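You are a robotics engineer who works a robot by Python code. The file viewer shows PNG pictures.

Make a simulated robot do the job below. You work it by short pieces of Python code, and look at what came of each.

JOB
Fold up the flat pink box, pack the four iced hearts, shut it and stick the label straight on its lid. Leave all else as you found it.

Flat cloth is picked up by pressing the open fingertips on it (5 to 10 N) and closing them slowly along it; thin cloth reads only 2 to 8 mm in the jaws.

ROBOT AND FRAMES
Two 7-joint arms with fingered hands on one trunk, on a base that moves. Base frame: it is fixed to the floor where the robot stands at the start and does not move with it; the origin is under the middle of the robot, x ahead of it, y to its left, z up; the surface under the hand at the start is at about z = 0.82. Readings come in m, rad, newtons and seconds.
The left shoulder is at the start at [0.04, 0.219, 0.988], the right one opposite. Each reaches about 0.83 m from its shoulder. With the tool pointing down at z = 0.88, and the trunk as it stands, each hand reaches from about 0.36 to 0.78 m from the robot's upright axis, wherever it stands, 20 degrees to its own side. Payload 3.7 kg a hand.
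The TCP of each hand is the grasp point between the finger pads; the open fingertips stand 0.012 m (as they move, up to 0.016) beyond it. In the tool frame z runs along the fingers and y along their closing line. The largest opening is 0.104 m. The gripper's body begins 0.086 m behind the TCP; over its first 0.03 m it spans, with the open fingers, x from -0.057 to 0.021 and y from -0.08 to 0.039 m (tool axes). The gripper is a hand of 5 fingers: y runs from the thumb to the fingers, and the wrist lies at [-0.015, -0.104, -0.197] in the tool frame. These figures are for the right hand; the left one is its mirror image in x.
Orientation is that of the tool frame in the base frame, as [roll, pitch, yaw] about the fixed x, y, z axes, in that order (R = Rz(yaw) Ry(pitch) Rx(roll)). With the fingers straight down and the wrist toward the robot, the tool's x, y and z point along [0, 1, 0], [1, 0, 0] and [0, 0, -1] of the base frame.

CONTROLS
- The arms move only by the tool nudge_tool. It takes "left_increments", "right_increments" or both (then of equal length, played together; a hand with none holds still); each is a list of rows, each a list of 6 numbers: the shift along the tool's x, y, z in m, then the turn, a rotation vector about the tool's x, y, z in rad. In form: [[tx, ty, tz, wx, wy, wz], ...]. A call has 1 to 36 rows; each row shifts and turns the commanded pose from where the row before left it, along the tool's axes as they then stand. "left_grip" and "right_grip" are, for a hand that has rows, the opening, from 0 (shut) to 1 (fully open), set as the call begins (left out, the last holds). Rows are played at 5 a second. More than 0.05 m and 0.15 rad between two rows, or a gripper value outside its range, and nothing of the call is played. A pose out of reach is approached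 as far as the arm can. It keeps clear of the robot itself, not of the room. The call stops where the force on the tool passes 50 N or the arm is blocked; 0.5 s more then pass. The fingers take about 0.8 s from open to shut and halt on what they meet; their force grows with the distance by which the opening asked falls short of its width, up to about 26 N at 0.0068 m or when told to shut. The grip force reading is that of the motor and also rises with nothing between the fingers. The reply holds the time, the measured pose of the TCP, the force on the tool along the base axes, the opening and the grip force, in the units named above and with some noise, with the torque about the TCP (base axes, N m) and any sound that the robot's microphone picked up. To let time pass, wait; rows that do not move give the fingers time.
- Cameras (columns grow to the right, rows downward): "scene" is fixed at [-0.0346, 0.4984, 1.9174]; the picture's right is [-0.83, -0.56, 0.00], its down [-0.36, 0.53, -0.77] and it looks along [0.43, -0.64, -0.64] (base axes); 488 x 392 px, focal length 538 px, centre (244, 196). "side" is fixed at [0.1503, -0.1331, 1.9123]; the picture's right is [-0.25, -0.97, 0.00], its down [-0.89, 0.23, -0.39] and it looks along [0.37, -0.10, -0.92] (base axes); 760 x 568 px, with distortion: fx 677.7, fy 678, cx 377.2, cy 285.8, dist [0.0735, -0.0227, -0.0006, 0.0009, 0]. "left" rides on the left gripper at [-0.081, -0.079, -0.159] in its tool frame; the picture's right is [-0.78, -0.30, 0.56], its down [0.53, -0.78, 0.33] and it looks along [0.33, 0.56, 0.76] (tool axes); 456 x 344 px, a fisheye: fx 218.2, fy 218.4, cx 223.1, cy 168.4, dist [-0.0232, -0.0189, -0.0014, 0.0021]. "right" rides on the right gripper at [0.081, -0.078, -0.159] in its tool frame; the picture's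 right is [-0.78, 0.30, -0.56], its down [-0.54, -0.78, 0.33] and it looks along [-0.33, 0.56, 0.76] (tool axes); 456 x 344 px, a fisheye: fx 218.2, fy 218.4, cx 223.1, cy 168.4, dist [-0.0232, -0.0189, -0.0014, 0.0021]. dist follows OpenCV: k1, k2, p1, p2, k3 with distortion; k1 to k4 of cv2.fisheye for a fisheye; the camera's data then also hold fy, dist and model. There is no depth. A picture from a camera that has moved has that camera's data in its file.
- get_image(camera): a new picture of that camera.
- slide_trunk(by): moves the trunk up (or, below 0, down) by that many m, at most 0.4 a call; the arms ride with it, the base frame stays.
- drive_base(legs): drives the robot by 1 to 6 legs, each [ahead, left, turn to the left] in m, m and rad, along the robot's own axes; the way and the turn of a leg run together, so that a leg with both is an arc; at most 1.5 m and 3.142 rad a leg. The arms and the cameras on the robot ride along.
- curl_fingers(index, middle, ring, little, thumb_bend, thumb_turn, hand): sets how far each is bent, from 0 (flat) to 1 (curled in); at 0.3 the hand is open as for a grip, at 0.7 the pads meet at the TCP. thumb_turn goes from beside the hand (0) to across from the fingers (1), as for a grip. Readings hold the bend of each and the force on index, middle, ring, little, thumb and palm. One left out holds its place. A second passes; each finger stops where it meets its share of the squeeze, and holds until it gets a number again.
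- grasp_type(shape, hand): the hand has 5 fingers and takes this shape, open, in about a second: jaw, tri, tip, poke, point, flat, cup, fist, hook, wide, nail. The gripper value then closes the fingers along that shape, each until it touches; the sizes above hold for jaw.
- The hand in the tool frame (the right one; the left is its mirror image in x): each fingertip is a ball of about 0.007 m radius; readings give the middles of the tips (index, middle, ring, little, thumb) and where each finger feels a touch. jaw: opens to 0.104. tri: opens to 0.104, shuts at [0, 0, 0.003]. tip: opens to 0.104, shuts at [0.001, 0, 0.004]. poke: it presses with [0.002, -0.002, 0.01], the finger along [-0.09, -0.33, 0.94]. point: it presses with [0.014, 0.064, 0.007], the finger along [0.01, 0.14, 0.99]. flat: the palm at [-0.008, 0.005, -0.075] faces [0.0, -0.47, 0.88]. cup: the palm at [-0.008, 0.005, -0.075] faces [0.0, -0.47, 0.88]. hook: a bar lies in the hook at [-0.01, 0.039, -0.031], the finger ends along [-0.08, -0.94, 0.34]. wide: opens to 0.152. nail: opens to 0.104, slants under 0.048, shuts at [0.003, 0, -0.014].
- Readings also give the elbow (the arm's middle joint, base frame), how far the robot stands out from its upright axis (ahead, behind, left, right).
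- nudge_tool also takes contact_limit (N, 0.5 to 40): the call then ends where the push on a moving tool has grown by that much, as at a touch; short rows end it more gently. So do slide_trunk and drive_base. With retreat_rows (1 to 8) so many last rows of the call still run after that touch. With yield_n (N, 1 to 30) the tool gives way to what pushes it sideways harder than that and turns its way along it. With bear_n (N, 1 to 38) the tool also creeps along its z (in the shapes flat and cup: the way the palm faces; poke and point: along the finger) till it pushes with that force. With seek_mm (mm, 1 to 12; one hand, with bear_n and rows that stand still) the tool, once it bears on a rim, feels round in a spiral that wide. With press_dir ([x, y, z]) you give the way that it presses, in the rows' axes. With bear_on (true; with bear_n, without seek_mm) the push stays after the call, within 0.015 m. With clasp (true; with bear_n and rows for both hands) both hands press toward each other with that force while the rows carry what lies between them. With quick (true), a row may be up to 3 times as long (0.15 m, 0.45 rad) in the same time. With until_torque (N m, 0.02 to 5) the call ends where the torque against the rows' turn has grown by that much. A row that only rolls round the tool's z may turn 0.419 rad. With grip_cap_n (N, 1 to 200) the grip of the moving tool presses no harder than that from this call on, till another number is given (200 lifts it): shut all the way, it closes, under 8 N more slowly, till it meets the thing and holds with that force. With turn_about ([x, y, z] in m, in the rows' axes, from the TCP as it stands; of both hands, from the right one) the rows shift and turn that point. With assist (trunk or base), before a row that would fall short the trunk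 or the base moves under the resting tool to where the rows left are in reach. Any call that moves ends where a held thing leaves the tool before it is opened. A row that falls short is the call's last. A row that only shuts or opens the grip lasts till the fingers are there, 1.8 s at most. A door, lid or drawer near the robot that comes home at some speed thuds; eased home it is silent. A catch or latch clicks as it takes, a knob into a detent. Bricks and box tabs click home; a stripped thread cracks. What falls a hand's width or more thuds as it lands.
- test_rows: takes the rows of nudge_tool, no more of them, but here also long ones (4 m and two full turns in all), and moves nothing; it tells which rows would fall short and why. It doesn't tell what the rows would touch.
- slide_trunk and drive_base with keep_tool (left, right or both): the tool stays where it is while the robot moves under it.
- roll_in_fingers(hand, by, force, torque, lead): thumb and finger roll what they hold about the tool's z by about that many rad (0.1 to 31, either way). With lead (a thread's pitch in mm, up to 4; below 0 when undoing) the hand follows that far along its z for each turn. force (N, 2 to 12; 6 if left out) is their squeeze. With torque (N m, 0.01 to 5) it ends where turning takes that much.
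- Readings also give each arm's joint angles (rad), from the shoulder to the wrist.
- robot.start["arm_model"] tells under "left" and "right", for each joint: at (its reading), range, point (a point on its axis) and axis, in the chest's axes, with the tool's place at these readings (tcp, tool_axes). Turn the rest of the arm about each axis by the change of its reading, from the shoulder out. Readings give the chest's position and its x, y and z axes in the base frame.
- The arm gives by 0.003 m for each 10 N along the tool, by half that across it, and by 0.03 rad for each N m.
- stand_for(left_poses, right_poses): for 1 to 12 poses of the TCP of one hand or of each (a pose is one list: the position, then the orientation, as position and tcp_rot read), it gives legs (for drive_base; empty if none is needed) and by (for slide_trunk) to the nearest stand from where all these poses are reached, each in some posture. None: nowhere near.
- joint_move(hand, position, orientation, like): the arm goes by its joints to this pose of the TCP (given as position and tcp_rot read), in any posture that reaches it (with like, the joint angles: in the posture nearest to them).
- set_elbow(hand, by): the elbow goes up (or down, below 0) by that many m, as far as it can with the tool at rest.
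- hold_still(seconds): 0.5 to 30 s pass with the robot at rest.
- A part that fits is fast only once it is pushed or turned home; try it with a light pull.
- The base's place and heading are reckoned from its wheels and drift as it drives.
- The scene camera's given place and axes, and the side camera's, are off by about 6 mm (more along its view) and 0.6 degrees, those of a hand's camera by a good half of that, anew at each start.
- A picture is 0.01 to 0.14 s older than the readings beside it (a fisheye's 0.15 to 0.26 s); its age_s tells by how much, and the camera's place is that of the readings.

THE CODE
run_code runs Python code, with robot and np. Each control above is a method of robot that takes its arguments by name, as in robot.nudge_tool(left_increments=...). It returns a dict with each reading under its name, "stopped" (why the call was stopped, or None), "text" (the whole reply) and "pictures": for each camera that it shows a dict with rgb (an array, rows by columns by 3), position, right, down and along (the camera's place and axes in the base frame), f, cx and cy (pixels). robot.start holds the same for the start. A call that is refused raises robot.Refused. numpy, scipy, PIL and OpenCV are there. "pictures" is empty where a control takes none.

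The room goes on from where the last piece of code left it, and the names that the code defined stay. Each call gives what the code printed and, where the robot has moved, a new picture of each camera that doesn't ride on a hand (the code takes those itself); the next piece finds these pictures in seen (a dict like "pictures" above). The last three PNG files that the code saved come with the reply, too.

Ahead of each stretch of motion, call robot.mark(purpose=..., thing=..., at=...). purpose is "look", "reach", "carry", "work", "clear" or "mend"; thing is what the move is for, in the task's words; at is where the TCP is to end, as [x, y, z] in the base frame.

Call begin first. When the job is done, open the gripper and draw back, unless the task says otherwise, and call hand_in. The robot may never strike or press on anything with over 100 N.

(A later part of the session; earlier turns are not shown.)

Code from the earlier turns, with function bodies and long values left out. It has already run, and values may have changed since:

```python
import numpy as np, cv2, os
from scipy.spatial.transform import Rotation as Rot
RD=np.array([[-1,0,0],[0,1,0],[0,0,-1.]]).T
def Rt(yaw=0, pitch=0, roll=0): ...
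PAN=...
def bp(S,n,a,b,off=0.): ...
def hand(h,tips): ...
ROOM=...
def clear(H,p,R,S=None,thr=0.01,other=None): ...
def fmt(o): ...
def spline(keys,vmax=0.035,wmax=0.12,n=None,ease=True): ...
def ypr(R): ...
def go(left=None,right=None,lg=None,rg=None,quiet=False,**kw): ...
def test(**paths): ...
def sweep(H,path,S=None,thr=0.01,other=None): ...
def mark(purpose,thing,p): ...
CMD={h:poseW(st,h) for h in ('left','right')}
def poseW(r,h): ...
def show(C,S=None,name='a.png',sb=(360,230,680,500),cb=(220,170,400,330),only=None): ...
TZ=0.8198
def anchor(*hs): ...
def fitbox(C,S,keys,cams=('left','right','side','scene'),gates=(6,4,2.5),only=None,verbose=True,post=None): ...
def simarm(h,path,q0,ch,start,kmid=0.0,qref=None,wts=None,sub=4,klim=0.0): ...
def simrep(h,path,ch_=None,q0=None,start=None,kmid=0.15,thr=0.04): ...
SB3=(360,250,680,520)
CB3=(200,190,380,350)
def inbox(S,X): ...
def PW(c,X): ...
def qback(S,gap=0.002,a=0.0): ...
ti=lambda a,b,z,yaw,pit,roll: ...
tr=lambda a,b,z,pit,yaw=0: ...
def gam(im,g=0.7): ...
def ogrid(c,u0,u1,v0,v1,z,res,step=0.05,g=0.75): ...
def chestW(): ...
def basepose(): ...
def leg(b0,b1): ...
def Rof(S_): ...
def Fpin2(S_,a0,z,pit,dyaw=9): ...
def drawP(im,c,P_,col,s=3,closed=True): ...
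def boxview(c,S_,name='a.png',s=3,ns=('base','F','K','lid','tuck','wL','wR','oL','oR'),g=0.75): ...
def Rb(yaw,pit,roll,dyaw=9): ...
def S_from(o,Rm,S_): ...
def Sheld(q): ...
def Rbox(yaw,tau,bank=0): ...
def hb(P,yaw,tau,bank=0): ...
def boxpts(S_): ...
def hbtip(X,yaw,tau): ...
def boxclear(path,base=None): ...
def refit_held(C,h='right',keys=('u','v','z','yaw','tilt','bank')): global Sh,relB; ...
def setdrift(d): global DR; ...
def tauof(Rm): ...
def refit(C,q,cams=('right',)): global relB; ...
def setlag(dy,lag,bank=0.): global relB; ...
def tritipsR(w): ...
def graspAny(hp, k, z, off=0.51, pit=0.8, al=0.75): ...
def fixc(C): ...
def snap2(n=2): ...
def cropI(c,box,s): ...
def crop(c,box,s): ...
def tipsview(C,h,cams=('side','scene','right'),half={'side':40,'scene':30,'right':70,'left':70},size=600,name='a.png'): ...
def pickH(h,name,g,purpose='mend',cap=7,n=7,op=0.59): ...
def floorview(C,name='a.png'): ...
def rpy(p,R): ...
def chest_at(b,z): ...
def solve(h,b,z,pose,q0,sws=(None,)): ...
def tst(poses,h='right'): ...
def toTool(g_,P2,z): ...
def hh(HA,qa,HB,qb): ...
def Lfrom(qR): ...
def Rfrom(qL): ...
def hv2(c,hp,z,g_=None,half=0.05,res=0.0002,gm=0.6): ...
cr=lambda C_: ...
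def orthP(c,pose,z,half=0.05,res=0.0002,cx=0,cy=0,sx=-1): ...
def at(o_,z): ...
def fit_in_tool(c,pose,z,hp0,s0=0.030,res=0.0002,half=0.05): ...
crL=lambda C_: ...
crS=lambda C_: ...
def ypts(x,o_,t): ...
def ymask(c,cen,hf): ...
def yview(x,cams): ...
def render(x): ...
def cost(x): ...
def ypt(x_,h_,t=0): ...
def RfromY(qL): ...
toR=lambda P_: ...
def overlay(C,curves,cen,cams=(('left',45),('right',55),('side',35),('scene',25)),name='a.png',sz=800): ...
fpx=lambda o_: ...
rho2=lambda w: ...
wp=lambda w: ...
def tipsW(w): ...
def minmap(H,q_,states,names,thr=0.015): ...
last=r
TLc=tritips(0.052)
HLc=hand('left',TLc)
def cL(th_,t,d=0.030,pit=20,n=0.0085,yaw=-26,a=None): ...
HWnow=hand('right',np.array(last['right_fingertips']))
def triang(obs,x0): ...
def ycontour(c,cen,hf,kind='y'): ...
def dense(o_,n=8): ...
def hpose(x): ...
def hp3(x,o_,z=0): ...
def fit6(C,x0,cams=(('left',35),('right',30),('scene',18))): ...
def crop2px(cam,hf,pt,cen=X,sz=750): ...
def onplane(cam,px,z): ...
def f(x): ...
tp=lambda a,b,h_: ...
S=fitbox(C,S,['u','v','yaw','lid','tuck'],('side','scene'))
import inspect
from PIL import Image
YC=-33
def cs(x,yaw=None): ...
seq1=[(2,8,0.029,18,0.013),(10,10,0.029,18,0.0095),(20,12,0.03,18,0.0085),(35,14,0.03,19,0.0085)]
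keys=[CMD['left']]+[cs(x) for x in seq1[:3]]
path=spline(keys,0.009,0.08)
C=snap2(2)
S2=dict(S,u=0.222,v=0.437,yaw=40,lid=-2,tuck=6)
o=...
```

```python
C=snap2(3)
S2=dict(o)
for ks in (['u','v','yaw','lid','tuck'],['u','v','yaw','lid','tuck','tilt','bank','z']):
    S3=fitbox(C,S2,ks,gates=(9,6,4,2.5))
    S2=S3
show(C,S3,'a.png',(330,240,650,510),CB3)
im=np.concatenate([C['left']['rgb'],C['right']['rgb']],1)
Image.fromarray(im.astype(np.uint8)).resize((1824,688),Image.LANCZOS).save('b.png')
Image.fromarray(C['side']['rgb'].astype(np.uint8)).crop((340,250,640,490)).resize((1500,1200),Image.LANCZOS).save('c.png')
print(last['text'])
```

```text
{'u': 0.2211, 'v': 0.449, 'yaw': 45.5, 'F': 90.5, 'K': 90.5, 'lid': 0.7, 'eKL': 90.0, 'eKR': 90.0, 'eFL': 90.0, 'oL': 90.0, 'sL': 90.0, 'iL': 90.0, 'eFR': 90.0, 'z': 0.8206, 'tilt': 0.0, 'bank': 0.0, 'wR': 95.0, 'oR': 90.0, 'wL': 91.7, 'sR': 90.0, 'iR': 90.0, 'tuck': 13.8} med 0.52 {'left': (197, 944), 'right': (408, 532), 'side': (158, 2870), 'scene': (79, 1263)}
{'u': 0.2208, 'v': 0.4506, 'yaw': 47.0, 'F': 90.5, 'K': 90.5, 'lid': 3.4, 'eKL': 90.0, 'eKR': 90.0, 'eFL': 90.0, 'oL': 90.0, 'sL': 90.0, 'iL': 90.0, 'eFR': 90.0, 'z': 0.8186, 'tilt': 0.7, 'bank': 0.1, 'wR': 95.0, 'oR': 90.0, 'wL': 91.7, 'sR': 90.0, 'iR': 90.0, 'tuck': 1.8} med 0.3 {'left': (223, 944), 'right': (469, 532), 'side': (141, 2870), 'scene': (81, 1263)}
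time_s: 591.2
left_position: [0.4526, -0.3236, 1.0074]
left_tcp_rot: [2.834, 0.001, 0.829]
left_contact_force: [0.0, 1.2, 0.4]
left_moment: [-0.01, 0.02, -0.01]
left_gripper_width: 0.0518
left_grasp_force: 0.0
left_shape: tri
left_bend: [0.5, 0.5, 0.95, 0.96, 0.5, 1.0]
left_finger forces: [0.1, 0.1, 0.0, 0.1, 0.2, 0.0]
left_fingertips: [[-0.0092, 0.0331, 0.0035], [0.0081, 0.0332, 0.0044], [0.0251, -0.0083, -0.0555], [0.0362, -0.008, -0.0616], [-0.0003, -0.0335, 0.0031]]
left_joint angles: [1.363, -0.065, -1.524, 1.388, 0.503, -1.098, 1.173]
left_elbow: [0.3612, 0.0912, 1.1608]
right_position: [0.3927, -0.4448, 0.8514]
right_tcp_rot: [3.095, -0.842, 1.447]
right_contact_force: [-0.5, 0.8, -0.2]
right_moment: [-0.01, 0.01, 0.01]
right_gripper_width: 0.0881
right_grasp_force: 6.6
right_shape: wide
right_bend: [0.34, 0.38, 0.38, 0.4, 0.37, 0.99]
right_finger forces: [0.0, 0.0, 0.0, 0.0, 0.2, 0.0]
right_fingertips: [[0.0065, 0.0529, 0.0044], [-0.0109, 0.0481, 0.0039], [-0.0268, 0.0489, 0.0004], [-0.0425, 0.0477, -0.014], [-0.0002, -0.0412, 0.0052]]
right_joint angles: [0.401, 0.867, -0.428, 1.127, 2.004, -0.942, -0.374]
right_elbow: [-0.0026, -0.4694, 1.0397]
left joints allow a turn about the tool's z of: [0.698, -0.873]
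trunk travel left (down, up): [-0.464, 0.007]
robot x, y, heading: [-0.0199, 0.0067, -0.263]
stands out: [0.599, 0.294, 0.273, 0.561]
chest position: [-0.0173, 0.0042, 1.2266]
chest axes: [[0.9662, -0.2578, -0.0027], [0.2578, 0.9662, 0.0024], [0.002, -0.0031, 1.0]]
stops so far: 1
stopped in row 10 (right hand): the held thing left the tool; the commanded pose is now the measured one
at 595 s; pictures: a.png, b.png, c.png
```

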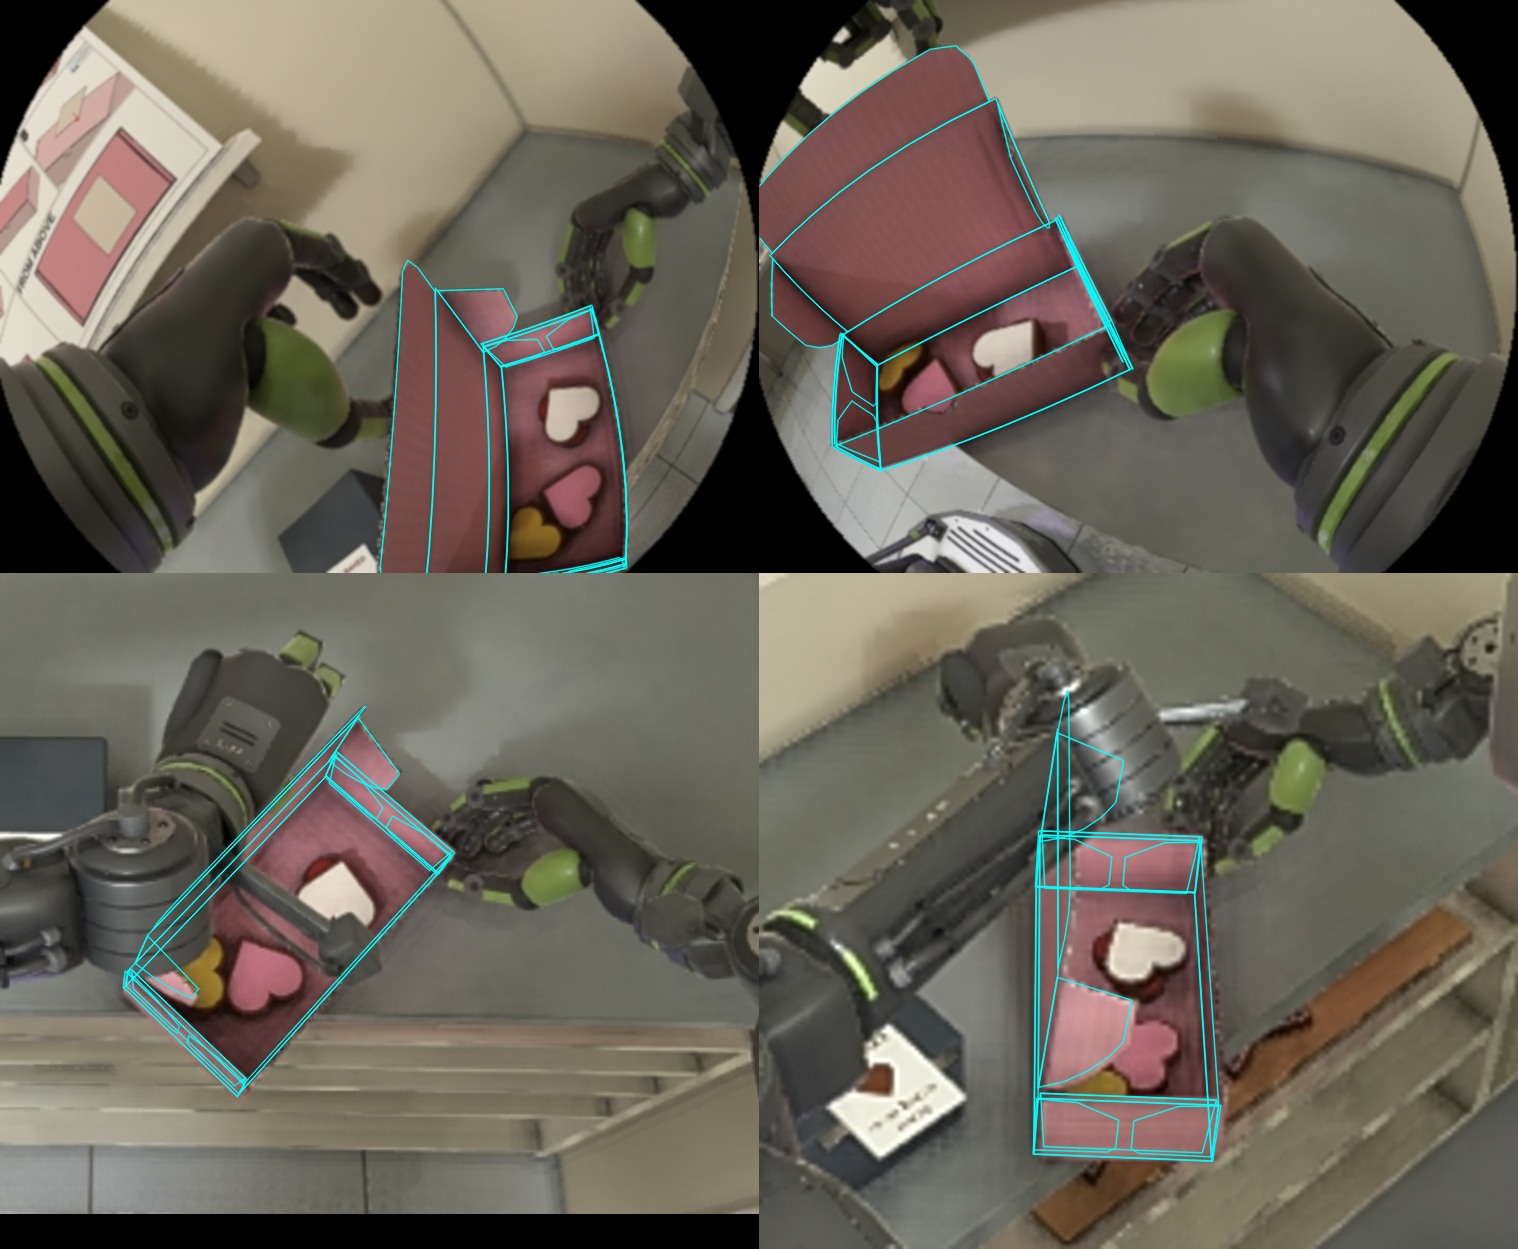

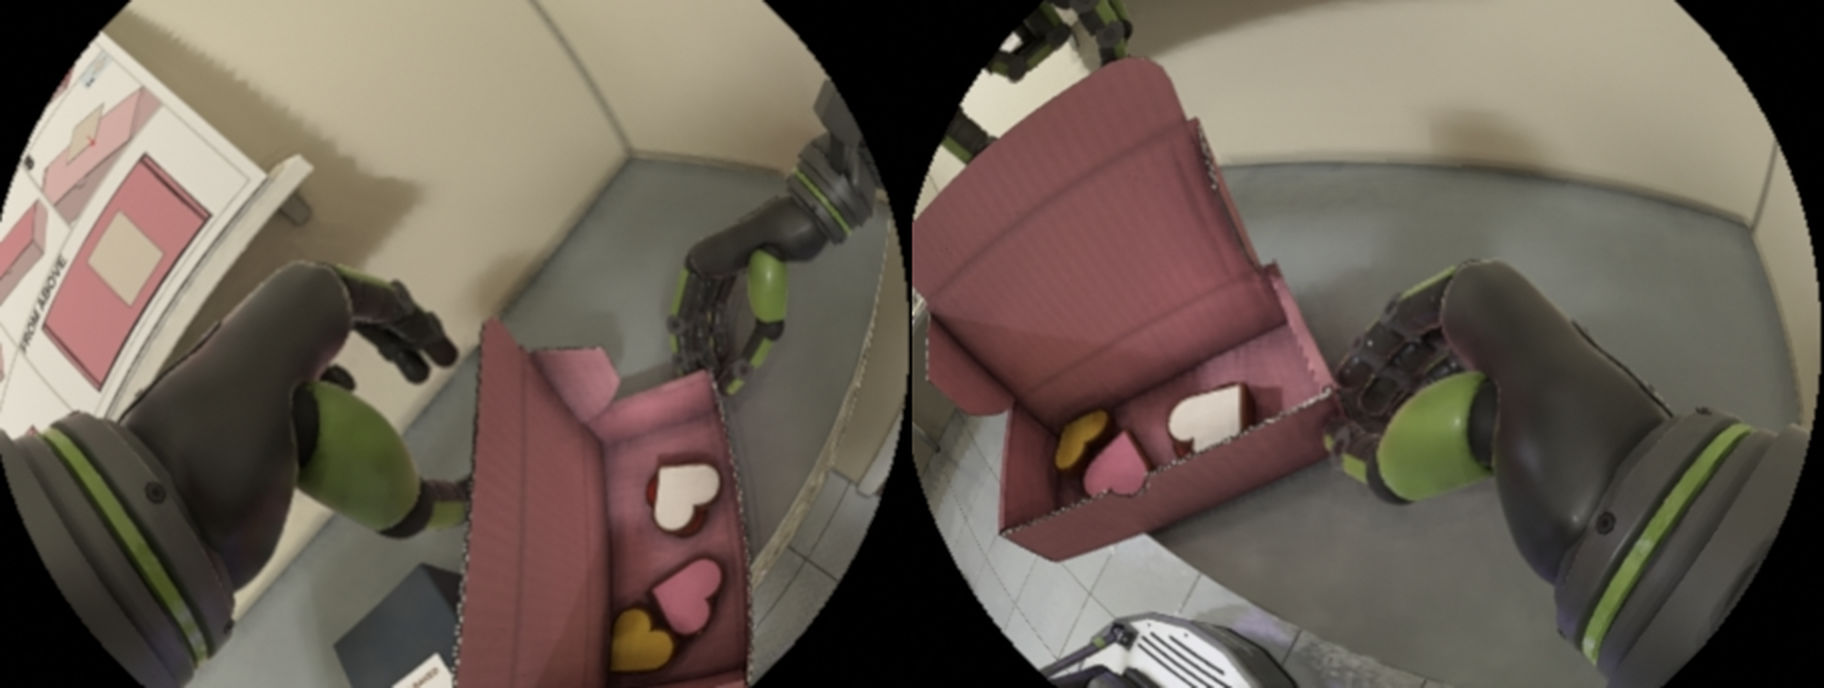

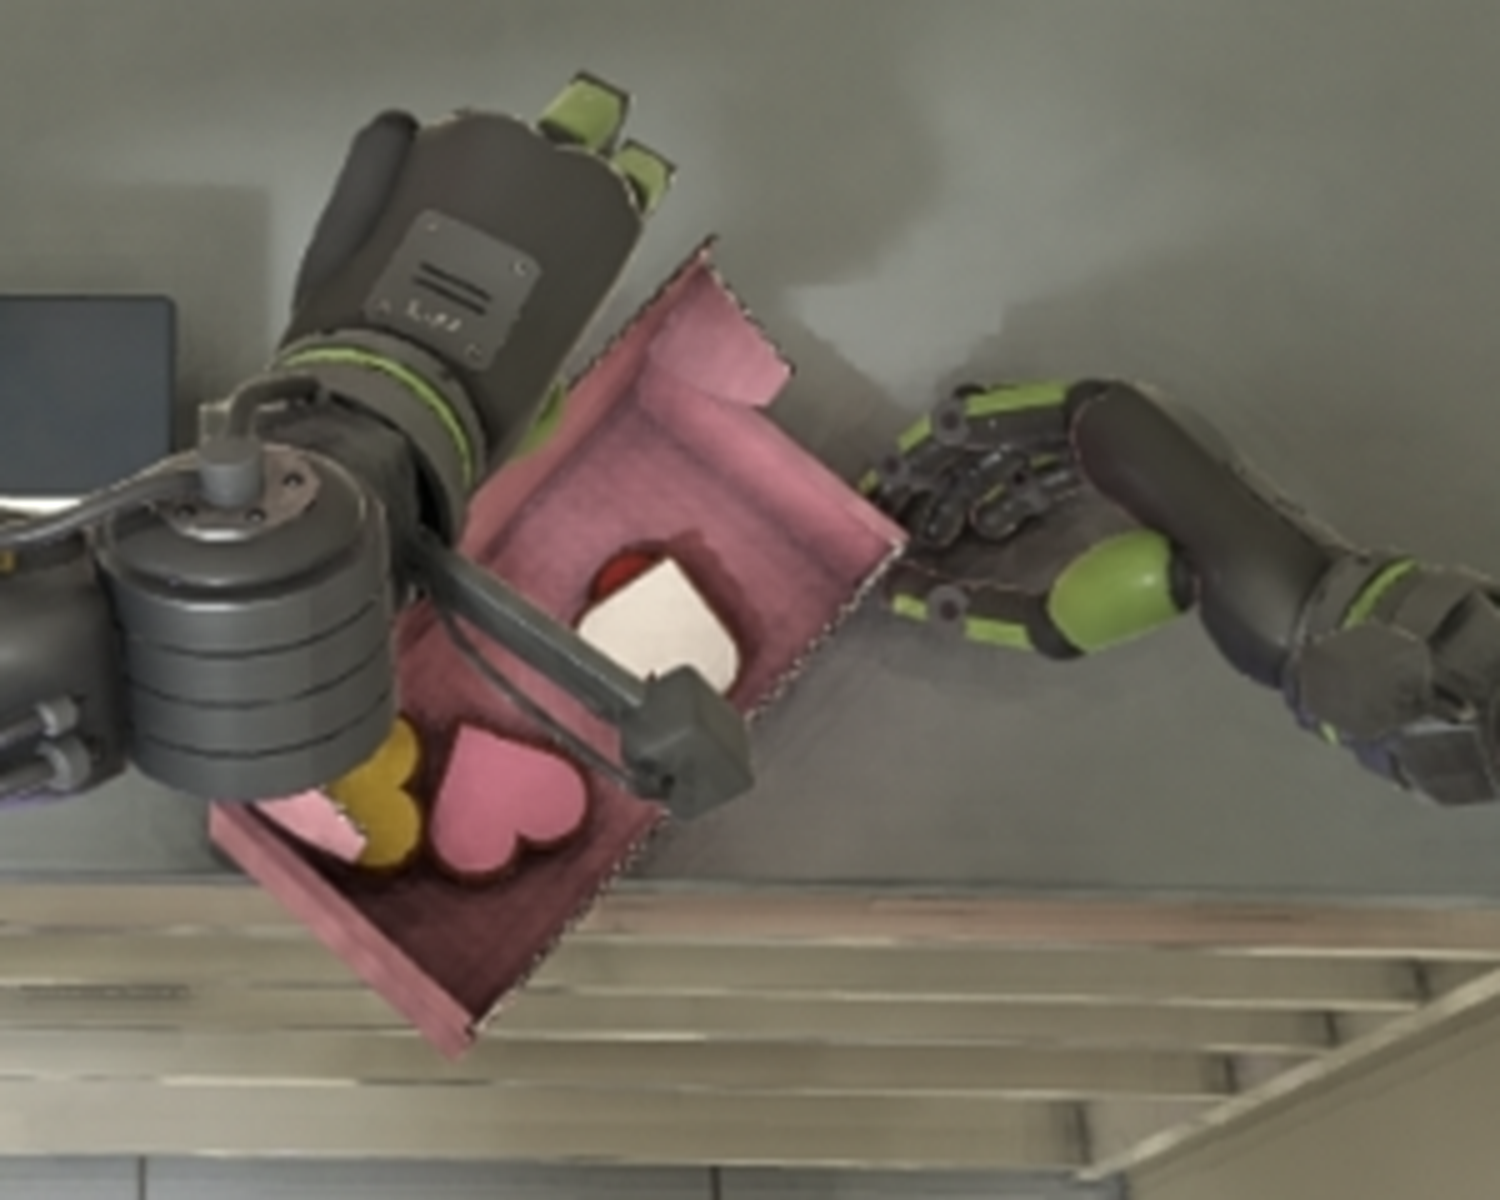

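```python
r0=robot.get_image(camera='side')
print([k for k in r0.keys()][:40])
print(r0.get('text'))
for k in ('tuck','wR','F','lid','K'):
    print(k,PAN[k])
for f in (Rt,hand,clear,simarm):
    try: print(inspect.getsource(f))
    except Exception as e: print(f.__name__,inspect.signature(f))
print(np.round(HWnow[0],4),HWnow[1],HWnow[2])
print(ROOM)
```

```text
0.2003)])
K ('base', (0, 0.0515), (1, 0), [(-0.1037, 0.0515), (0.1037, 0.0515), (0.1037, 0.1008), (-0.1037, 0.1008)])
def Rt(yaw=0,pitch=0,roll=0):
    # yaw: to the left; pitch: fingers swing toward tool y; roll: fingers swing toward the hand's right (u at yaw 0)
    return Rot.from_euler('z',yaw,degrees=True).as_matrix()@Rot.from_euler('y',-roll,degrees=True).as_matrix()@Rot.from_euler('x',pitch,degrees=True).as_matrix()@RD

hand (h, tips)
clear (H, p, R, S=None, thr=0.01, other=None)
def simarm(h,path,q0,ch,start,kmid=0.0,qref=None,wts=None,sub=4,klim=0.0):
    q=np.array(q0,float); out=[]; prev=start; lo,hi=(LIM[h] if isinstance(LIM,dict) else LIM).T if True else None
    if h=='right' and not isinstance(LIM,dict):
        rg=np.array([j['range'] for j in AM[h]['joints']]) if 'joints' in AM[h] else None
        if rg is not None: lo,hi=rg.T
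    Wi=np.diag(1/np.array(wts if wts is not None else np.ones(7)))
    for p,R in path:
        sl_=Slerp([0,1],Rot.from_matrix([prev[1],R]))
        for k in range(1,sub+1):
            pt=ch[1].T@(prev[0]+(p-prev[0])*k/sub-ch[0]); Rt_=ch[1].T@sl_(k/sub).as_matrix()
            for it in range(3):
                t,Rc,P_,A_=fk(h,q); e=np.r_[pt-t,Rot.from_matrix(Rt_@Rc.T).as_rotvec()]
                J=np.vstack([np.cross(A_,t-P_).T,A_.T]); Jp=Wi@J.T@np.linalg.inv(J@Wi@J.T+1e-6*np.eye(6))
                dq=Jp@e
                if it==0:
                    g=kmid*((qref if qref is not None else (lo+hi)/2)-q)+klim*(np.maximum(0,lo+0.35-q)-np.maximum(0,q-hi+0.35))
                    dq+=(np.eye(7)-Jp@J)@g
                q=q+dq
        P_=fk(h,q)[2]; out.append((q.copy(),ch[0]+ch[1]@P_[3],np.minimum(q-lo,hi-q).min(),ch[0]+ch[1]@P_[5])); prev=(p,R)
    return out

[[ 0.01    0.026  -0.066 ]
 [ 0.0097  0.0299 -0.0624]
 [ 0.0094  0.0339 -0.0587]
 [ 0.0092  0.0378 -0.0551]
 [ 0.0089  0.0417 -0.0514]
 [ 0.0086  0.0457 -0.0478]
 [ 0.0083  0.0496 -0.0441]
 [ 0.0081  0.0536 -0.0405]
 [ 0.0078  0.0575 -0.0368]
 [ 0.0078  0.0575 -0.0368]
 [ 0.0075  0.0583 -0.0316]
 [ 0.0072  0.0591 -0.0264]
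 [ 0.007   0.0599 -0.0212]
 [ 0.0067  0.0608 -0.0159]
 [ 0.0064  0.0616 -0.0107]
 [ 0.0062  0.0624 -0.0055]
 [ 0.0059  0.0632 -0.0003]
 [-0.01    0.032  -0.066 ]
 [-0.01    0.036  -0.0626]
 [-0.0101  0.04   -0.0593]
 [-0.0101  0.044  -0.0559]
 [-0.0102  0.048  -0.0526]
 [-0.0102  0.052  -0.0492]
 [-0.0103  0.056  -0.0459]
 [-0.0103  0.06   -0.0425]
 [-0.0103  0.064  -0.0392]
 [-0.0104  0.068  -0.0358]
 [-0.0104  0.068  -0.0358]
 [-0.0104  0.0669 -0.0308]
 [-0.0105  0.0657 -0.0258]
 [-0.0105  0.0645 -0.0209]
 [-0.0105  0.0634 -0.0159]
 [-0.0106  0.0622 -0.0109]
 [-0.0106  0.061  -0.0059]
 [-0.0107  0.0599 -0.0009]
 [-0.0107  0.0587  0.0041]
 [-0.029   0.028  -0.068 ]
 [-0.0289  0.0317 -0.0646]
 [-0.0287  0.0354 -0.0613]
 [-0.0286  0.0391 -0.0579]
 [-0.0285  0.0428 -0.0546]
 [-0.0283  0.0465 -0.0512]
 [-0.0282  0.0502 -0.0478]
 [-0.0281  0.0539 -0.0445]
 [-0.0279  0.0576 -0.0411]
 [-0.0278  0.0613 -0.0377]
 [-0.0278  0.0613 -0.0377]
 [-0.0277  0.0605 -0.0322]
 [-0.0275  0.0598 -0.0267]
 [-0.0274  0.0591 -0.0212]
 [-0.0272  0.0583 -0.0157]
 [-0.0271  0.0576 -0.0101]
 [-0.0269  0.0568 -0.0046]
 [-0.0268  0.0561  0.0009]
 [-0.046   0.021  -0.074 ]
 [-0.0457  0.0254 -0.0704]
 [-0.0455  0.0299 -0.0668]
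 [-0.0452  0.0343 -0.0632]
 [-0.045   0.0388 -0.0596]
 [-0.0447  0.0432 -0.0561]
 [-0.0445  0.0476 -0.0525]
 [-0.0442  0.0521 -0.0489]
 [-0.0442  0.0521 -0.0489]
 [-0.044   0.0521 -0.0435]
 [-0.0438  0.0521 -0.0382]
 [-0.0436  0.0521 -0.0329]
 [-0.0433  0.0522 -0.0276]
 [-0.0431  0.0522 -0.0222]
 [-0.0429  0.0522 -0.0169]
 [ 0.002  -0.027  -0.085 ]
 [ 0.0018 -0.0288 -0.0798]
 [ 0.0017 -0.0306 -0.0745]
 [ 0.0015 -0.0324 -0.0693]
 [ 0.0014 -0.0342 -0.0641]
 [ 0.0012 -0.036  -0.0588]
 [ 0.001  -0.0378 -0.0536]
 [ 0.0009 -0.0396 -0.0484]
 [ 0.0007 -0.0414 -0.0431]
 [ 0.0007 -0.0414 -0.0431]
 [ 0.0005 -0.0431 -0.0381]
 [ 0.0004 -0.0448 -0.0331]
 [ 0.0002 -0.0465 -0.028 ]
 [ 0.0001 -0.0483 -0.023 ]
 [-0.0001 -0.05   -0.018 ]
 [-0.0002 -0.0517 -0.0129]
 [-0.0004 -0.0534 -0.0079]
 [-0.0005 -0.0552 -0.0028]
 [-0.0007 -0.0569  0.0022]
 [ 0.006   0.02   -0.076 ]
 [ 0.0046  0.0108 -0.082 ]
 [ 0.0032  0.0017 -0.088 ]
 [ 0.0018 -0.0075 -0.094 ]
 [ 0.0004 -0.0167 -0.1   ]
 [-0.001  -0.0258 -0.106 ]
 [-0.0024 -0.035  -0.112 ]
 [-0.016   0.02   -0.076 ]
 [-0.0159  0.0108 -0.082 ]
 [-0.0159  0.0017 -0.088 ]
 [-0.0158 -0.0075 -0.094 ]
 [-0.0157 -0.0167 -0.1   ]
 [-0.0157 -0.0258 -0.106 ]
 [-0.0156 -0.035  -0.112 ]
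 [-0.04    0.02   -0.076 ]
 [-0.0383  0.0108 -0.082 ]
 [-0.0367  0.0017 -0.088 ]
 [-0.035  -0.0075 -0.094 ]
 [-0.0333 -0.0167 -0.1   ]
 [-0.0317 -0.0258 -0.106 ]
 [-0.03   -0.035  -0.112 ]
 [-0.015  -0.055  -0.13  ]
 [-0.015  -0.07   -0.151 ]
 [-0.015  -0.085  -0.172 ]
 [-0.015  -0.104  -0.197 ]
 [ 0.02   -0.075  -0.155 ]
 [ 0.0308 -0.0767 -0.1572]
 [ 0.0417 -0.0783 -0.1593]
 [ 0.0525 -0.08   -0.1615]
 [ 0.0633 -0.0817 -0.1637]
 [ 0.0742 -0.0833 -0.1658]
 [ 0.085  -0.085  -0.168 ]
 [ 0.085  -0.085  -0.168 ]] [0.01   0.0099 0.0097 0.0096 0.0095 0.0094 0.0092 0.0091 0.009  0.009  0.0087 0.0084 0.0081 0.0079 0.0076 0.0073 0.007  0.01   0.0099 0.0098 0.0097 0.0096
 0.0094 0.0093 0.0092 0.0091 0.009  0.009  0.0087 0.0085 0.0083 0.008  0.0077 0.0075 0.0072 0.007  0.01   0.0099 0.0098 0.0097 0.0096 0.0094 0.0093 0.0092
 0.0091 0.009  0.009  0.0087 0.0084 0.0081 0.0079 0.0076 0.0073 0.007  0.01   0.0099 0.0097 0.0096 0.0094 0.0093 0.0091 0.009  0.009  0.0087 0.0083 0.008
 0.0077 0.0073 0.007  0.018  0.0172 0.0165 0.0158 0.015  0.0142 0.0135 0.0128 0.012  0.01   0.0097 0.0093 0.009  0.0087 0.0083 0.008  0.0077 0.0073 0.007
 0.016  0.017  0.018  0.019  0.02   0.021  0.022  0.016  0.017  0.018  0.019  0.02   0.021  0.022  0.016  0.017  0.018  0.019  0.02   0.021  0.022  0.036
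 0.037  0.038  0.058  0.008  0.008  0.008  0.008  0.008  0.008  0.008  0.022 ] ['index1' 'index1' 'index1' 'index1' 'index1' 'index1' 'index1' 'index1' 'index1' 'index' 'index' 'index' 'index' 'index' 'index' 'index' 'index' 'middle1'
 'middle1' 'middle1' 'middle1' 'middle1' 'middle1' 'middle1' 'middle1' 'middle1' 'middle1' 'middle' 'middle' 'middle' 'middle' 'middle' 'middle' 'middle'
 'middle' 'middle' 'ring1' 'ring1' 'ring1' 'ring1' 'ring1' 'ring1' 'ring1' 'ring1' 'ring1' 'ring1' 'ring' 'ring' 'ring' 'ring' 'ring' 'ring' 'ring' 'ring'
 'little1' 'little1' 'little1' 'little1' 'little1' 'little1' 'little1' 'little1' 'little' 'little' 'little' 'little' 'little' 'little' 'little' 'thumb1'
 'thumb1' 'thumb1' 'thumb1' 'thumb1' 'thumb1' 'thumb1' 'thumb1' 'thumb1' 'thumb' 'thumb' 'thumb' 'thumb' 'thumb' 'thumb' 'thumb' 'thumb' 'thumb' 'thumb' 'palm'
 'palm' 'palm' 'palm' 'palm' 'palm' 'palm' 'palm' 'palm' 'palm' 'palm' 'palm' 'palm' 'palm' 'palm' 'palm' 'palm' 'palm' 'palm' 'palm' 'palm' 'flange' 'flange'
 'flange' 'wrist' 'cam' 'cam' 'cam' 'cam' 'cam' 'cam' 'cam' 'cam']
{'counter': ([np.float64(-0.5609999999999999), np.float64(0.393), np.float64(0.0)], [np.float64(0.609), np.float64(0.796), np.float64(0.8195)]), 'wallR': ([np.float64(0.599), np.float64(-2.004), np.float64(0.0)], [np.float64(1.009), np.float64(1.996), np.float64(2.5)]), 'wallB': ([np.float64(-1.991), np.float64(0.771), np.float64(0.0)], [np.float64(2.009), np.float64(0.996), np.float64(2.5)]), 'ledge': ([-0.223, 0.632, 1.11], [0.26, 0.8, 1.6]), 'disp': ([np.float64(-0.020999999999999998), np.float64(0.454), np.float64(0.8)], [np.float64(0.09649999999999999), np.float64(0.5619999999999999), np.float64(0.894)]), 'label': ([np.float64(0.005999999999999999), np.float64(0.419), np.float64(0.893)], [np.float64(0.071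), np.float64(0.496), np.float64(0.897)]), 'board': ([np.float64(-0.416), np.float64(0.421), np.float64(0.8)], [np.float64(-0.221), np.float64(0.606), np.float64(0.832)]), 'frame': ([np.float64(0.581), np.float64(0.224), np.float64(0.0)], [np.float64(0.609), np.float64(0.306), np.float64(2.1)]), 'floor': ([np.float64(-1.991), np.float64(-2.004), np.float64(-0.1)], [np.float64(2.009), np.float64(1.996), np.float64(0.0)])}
at 595 s; pictures: none, as the robot has not moved
```

```python
print(list(r0.keys()))
print(r0.get('text')[:1500])
for k in ('tuck','wR','F','lid'):
    print(k,PAN[k])
C=snap2(2)
S3=fitbox(C,dict(S3,z=0.8206,tilt=0,bank=0),['u','v','yaw','lid','tuck'],gates=(9,6,4,2.5))
show(C,S3,'a.png',(330,240,650,510),CB3)
```

```text
['stopped', 'text', 'taken', 'pictures']
taken
tuck ('lid', (0, 0.2003), (1, 0), [(-0.0933, 0.2003), (0.0933, 0.2003), (0.0933, 0.227), (0.088, 0.24), (0.075, 0.2452), (-0.075, 0.2452), (-0.088, 0.24), (-0.0933, 0.227)])
wR ('lid', (0.097, 0), (0, -1), [(0.097, 0.102), (0.111, 0.1085), (0.123, 0.119), (0.133, 0.132), (0.1397, 0.146), (0.1397, 0.182), (0.097, 0.197)])
F ('base', (0, -0.0515), (-1, 0), [(-0.1037, -0.1013), (0.1037, -0.1013), (0.1037, -0.0515), (-0.1037, -0.0515)])
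lid ('K', (0, 0.1008), (1, 0), [(-0.097, 0.1008), (0.097, 0.1008), (0.097, 0.2003), (-0.097, 0.2003)])
{'u': 0.2207, 'v': 0.4502, 'yaw': 46.9, 'F': 90.5, 'K': 90.5, 'lid': 4.3, 'eKL': 90.0, 'eKR': 90.0, 'eFL': 90.0, 'oL': 90.0, 'sL': 90.0, 'iL': 90.0, 'eFR': 90.0, 'z': 0.8206, 'tilt': 0.0, 'bank': 0.0, 'wR': 95.0, 'oR': 90.0, 'wL': 91.7, 'sR': 90.0, 'iR': 90.0, 'tuck': 2.8} med 0.49 {'left': (213, 921), 'right': (287, 353), 'side': (137, 2873), 'scene': (81, 1220)}
at 595 s; pictures: a.png
```

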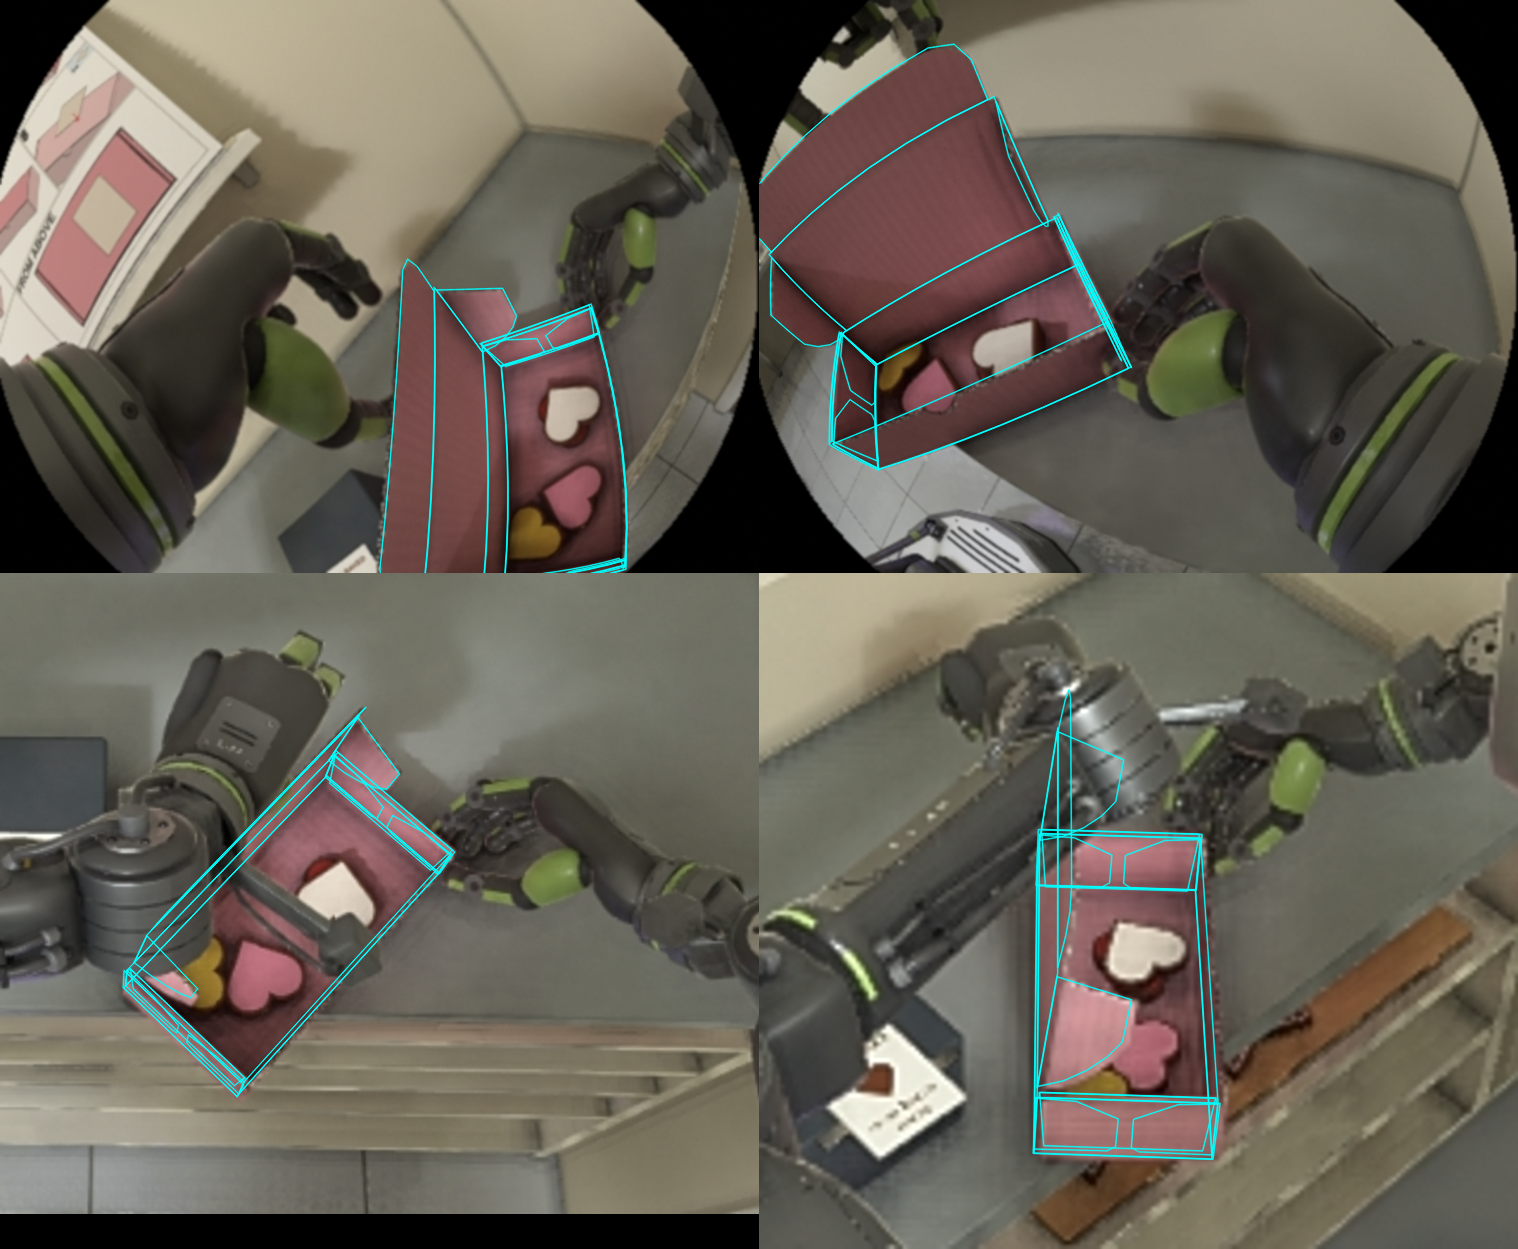

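```python
Sn=dict(S3)
Rz=lambda d: Rot.from_euler('z',d,degrees=True).as_matrix(); Rx=lambda d: Rot.from_euler('x',d,degrees=True).as_matrix(); Ry=lambda d: Rot.from_euler('y',d,degrees=True).as_matrix()
def clampP(Sx,aT,hT,dy,pit,rol,bT=0.0):
    p=bp(Sx,'base',aT,bT,0); p=np.array([p[0],p[1],TZ+hT])
    return p,Rz(Sx['yaw']+dy)@Rx(pit)@Ry(-rol)@RD
print(ypr(clampP(S,0.08,0.02,0,10,-50)[1]), inbox(S,poseW(last,'right')[0]))
HW104=hand('right',tipsW(0.104)); HW140=hand('right',tipsW(0.140))
Sf=dict(Sn,u=0.228,v=0.485,yaw=5)
seqT=[(88.5,20),(88,32),(87,45),(86,52),(85,60),(83,67),(81,74),(79,78),(77,82),(68,93)]
def tuckclear(H,q,Sx):
    m=(9,'')
    for th_,t in seqT+[(a,14) for a in (0,20,40,60,75)]+[(88,92)]:
        c=clear(H,q[0],q[1],dict(Sx,lid=th_,tuck=t),0.02)
        for k,v in (c.items() if isinstance(c,dict) else c):
            kk=str(k); vv=v if np.isscalar(v) else v[0]
            if any(s in kk for s in('tuck','lid','wR')) and vv<m[0]: m=(vv,kk,th_,t)
    return m
q=clampP(Sf,0.083,0.021,3,10,-50); c=clear(HW104,q[0],q[1],dict(Sf,lid=81,tuck=74),0.02); print(type(c),c)
```

```text
[ 16.8921  15.3398 -48.9735] [ 0.1007 -0.0022  0.0308]
<class 'dict'> {('counter', 'ring'): np.float64(0.003595508471422099), ('counter', 'thumb'): np.float64(0.002615064896865144), ('counter', 'middle'): np.float64(0.013714682022020537), ('counter', 'little'): np.float64(0.003785888547019229), ('base', 'ring'): np.float64(0.007685284715909285), ('base', 'thumb'): np.float64(0.0035081390843193644), ('base', 'middle'): np.float64(0.013683605055153761), ('base', 'little'): np.float64(0.01401561949364687), ('F', 'thumb'): np.float64(-0.009306100239991493), ('F', 'thumb1'): np.float64(0.002550945206685774), ('K', 'ring'): np.float64(0.004153298041229195), ('K', 'middle'): np.float64(0.001061653680760284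), ('K', 'index1'): np.float64(-0.0024163210261672827), ('K', 'index'): np.float64(-0.008763700519082304), ('K', 'little'): np.float64(0.01332971603990002), ('K', 'ring1'): np.float64(0.017257282298642138), ('K', 'middle1'): np.float64(0.007083870227823083), ('lid', 'middle'): np.float64(0.009713141528154402), ('lid', 'index1'): np.float64(-0.002121812498967761), ('lid', 'thumb'): np.float64(0.019978813808966503), ('lid', 'index'): np.float64(-0.008763700519082313), ('lid', 'middle1'): np.float64(0.012649124249088102), ('lid', 'thumb1'): np.float64(0.017450779379283937), ('tuck', 'thumb'): np.float64(0.0061123289039731925), ('tuck', 'thumb1'): np.float64(0.014320891451413631), ('eFR', 'thumb'): np.float64(-0.008773344965298236), ('eFR', 'thumb1'): np.float64(0.0014286286814581696), ('eKR', 'ring'): np.float64(0.004153298041229134), ('eKR', 'middle'): np.float64(0.0037960062466539787), ('eKR', 'index1'): np.float64(-0.0012488583393708002), ('eKR', 'index'): np.float64(-0.0012491846167109303), ('eKR', 'little'): np.float64(0.013329716039899943), ('eKR', 'ring1'): np.float64(0.017257282298642068), ('eKR', 'middle1'): np.float64(0.0070838702278230034), ('wR', 'middle'): np.float64(0.01066629160276593), ('wR', 'index1'): np.float64(-0.002121812498967846), ('wR', 'thumb'): np.float64(0.007339722279970936), ('wR', 'index'): np.float64(-0.005967643678702152), ('wR', 'middle1'): np.float64(0.013257518527155773), ('wR', 'thumb1'): np.float64(0.010539519054562504), ('oR', 'ring'): np.float64(0.003261946305475341), ('oR', 'middle'): np.float64(0.0032708710610370876), ('oR', 'index1'): np.float64(-0.0029668727995227455), ('oR', 'thumb'): np.float64(-0.008480654628004078), ('oR', 'index'): np.float64(-0.0029668727995227455), ('oR', 'little'): np.float64(0.01148060265143798), ('oR', 'ring1'):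 np.float64(0.015290564495080657), ('oR', 'middle1'): np.float64(0.005083477468104144), ('oR', 'thumb1'): np.float64(-0.0003713713185418317), ('sR', 'middle'): np.float64(0.008535898569380375), ('sR', 'index1'): np.float64(-0.004780989588417693), ('sR', 'thumb'): np.float64(0.005535649670594194), ('sR', 'index'): np.float64(-0.004780989588417693), ('sR', 'middle1'): np.float64(0.006056844120103364), ('sR', 'thumb1'): np.float64(0.003535649670594194), ('iR', 'ring'): np.float64(0.008711020439438118), ('iR', 'middle'): np.float64(0.006331790757589017), ('iR', 'index1'): np.float64(-0.0047809895884177315), ('iR', 'thumb'): np.float64(-0.005671101724160742), ('iR', 'index'): np.float64(-0.0047809895884177315), ('iR', 'little'): np.float64(0.017506951191472175), ('iR', 'middle1'): np.float64(0.009351786154905135), ('iR', 'thumb1'): np.float64(0.003228628681458145)}
at 595 s; pictures: none, as the robot has not moved
```

```python
FN=['index','middle','ring','little','thumb']
BODY=('F','K','oR','sR','iR','eFR','eKR')
def boxsd(Sx,P):
    X=inbox(Sx,P); d=np.abs(X-[0,0,0.0248])-[0.1055,0.0523,0.0256]
    return np.linalg.norm(np.maximum(d,0),axis=1)+np.minimum(d.max(1),0),X
HWs={w:hand('right',tipsW(w/1000)) for w in range(80,150)}
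def closeon(q,Sx):
    tips=np.zeros((5,3)); info={}
    for i,f in enumerate(FN):
        for w in range(149,79,-1):
            H=HWs[w]; m=np.array([str(n) in(f,f+'1') for n in H[2]]); P=q[0]+H[0][m]@q[1].T
            d,X=boxsd(Sx,P); d=d-np.array(H[1])[m]; j=d.argmin()
            if d[j]<=0 or w==80: 
                tips[i]=tipsW(w/1000)[i]; info[f]=(w,len(d)-1-j,X[j],X[-1]); break
    return hand('right',tips),info
def hmin(aT,dy,pit,rol,cl=0.003):
    q=clampP(Sf,aT,0.0,dy,pit,rol); lo=9
    for H in (HW104,HW140):
        P=q[0]+H[0]@q[1].T; lo=min(lo,(P[:,2]-np.array(H[1])-TZ).min())
    return cl-lo
for rol in (-48,-56,-64):
  for pit in (0,6,12):
    for aT in (0.080,0.087):
      for dy in (3,):
        hT=hmin(aT,dy,pit,rol); q=clampP(Sf,aT,hT,dy,pit,rol); H,inf=closeon(q,Sf); tc=tuckclear(H,q,Sf)
        print(rol,pit,aT,'hT %.3f'%hT,'|',' '.join('%s w%d j%d a%.3f h%.3f'%(f[0],v[0],v[1],v[2][0],v[2][2]) for f,v in inf.items() if f!='little'),'|',round(tc[0]*1000,1),tc[1:])
```

```text
-48 0 0.08 hT 0.031 | i w124 j6 a0.095 h0.056 m w104 j0 a0.081 h0.019 r w100 j0 a0.096 h0.009 t w140 j6 a0.109 h0.054 | -7.0 ("('tuck', 'thumb')", 88, 32)
-48 0 0.087 hT 0.031 | i w124 j6 a0.102 h0.056 m w104 j0 a0.088 h0.019 r w100 j0 a0.103 h0.009 t w131 j5 a0.110 h0.049 | -4.2 ("('tuck', 'thumb')", 87, 45)
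-48 6 0.08 hT 0.024 | i w131 j6 a0.096 h0.057 m w102 j0 a0.081 h0.019 r w97 j0 a0.096 h0.009 t w140 j7 a0.112 h0.044 | -4.7 ("('wR', 'index1')", 0, 14)
-48 6 0.087 hT 0.024 | i w131 j6 a0.103 h0.057 m w102 j0 a0.088 h0.019 r w97 j0 a0.103 h0.009 t w128 j5 a0.110 h0.036 | -0.5 ("('wR', 'index')", 0, 14)
-48 12 0.08 hT 0.024 | i w129 j4 a0.089 h0.056 m w102 j0 a0.081 h0.024 r w94 j0 a0.096 h0.014 t w137 j7 a0.111 h0.037 | -7.4 ("('wR', 'index1')", 0, 14)
-48 12 0.087 hT 0.024 | i w129 j4 a0.096 h0.056 m w102 j0 a0.088 h0.024 r w94 j0 a0.103 h0.014 t w126 j5 a0.110 h0.029 | -3.8 ("('wR', 'index')", 0, 14)
-56 0 0.08 hT 0.035 | i w121 j5 a0.093 h0.054 m w104 j0 a0.080 h0.023 r w101 j0 a0.093 h0.011 t w138 j6 a0.111 h0.054 | -6.7 ("('tuck', 'thumb')", 88.5, 20)
-56 0 0.087 hT 0.035 | i w121 j5 a0.100 h0.054 m w104 j0 a0.087 h0.023 r w101 j0 a0.100 h0.011 t w127 j5 a0.112 h0.050 | -5.6 ("('tuck', 'thumb')", 88, 32)
-56 6 0.08 hT 0.029 | i w127 j5 a0.095 h0.055 m w102 j0 a0.080 h0.023 r w96 j0 a0.093 h0.011 t w136 j6 a0.111 h0.041 | -5.2 ("('tuck', 'thumb')", 86, 52)
-56 6 0.087 hT 0.029 | i w127 j5 a0.102 h0.055 m w102 j0 a0.087 h0.023 r w96 j0 a0.100 h0.011 t w125 j5 a0.112 h0.037 | -2.4 ("('tuck', 'thumb')", 85, 60)
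-56 12 0.08 hT 0.024 | i w132 j5 a0.096 h0.057 m w102 j0 a0.080 h0.024 r w93 j0 a0.093 h0.011 t w134 j6 a0.110 h0.029 | -4.6 ("('wR', 'index')", 0, 14)
-56 12 0.087 hT 0.024 | i w132 j5 a0.103 h0.057 m w102 j0 a0.087 h0.024 r w93 j0 a0.100 h0.011 t w124 j5 a0.111 h0.026 | -0.4 ("('wR', 'index')", 0, 14)
-64 0 0.08 hT 0.040 | i w115 j4 a0.091 h0.054 m w104 j0 a0.078 h0.028 r w101 j0 a0.089 h0.014 t w134 j5 a0.109 h0.053 | -7.7 ("('tuck', 'thumb')", 88.5, 20)
-64 0 0.087 hT 0.040 | i w115 j4 a0.098 h0.054 m w104 j0 a0.085 h0.028 r w101 j0 a0.096 h0.014 t w125 j4 a0.109 h0.049 | -6.3 ("('tuck', 'thumb')", 88, 32)
-64 6 0.08 hT 0.034 | i w120 j5 a0.096 h0.057 m w102 j0 a0.078 h0.028 r w96 j0 a0.089 h0.014 t w133 j6 a0.112 h0.042 | -6.6 ("('tuck', 'thumb')", 86, 52)
-64 6 0.087 hT 0.034 | i w120 j5 a0.103 h0.057 m w102 j0 a0.085 h0.028 r w96 j0 a0.096 h0.014 t w124 j4 a0.109 h0.037 | -4.4 ("('tuck', 'thumb')", 85, 60)
-64 12 0.08 hT 0.028 | i w127 j5 a0.098 h0.057 m w102 j0 a0.078 h0.028 r w93 j0 a0.089 h0.014 t w132 j6 a0.112 h0.030 | -3.5 ("('wR', 'index')", 0, 14)
-64 12 0.087 hT 0.028 | i w127 j5 a0.105 h0.057 m w102 j0 a0.085 h0.028 r w93 j0 a0.096 h0.014 t w124 j4 a0.109 h0.024 | -0.5 ("('wR', 'index')", 0, 14)
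at 595 s; pictures: none, as the robot has not moved
```

```python
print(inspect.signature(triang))
def crop(cam,box,sc,name):
    Image.fromarray(np.clip(C[cam]['rgb'],0,255).astype(np.uint8)).crop(box).resize(((box[2]-box[0])*sc,(box[3]-box[1])*sc),Image.BICUBIC).save(name)
import cv2
def whitepts(cam):
    im=C[cam]['rgb'].astype(float); m=(im.min(2)>140)&(im[...,0]-im[...,2]<45)
    return m
# white heart outline in the box frame for several assumed heights
for cam in ('left','right','side','scene'):
    m=whitepts(cam)
    out=[]
    for h in (0.018,0.022,0.026,0.030):
        A,B=np.meshgrid(np.arange(-0.005,0.08,0.0005),np.arange(-0.048,0.04,0.0005))
        o=bp(Sn,'base',0,0,0); ax=np.array([bp(Sn,'base',1,0,0)-o,bp(Sn,'base',0,1,0)-o])
        P=o+np.stack([A.ravel(),B.ravel()],1)@ax; P[:,2]=TZ+h
        uv=PW(C[cam],P); uv=np.round(uv).astype(int)
        ok=(uv[:,0]>=0)&(uv[:,1]>=0)&(uv[:,0]<m.shape[1])&(uv[:,1]<m.shape[0])
        s=np.zeros(len(P),bool); s[ok]=m[uv[ok,1],uv[ok,0]]
        a=A.ravel()[s]; b=B.ravel()[s]
        out.append('h%.3f a %.3f..%.3f b %.3f..%.3f c(%.3f %.3f)'%(h,np.percentile(a,1),np.percentile(a,99),np.percentile(b,1),np.percentile(b,99),a.mean(),b.mean()) if s.any() else 'none')
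    print(cam,*out,sep='\n   ')
```

```text
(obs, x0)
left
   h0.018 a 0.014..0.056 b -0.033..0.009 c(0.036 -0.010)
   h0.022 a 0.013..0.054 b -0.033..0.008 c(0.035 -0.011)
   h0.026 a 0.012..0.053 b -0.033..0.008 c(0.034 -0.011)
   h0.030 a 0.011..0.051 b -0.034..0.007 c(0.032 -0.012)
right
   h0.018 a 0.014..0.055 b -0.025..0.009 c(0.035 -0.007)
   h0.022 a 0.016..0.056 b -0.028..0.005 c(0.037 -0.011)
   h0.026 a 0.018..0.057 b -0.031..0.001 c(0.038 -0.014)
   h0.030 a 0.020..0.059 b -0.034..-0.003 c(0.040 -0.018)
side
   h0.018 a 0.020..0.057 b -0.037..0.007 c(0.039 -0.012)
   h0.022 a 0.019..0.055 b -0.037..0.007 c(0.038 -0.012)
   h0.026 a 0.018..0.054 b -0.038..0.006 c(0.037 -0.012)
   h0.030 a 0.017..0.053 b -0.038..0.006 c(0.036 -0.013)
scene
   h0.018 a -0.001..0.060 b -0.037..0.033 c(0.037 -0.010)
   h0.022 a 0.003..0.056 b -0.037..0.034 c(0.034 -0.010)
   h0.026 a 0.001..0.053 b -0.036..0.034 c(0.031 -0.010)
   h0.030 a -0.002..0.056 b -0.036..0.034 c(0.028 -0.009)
at 595 s; pictures: none, as the robot has not moved
```

```python
anchor('left','right')
aP,hP=0.033,0.0385
def pinP(Sx,h=hP,db=0.0,a=None): return clampP(Sx,aP if a is None else a,h,0,0,0,bT=-0.0515+db)
q0=CMD['right']
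kR=[q0,(q0[0]+[0.013,-0.002,0.008],q0[1]),(q0[0]+[0.008,-0.018,0.045],Rt(22,2,-30)),pinP(Sn,0.082,-0.004,0.055),pinP(Sn,0.066,-0.002),pinP(Sn,hP,0)]
kR[3]=(kR[3][0],Rt(41,0,-8))
pR=spline(kR,0.018,0.11); print(len(pR))
HW40=hand('right',tipsW(0.040)); HW0=hand('right',tipsW(0.002))
sweep(HW40,pR,Sn,0.012)
print('hh',min(hh(HW40,q,HLc,CMD['left']) for q in pR))
print(test(right=pR)); o=simrep('right',pR)
print('left thumb in box',inbox(Sn,CMD['left'][0]+CMD['left'][1]@TLc[4]), fmt(clear(HLc,*CMD['left'],Sn,0.02)))
```

```text
14
clear(14 rows): F/index:12@2 counter/little:11@0 counter/ring:9@0 eFR/index:11@2 iR/index:11@2 oR/index:8@2 oR/middle:11@5 sR/index:8@2 sR/middle:11@5 wR/little:3@10 wR/little1:3@10 wR/middle:3@8 wR/middle1:3@8 wR/ring:2@9 wR/ring1:2@9
hh (np.float64(69.4), 'cam', 'cam')
test: every row is in reach
right fingertips at the last pose, as now bent (base frame): [[0.369, -0.368, 0.855], [0.374, -0.384, 0.855], [0.384, -0.398, 0.858], [0.393, -0.41, 0.87], [0.349, -0.387, 0.857]]
None
right margin 0.62@4 links: wallR:35@1 | end elbow [0.471 0.104 1.057] q [ 0.39  0.96 -0.53  1.73  1.29 -1.01 -0.48]
left thumb in box [0.0049 0.0526 0.1735] lid/thumb:19 tuck/index:17 tuck/thumb:3 tuck/thumb1:10
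at 595 s; pictures: scene, side
```

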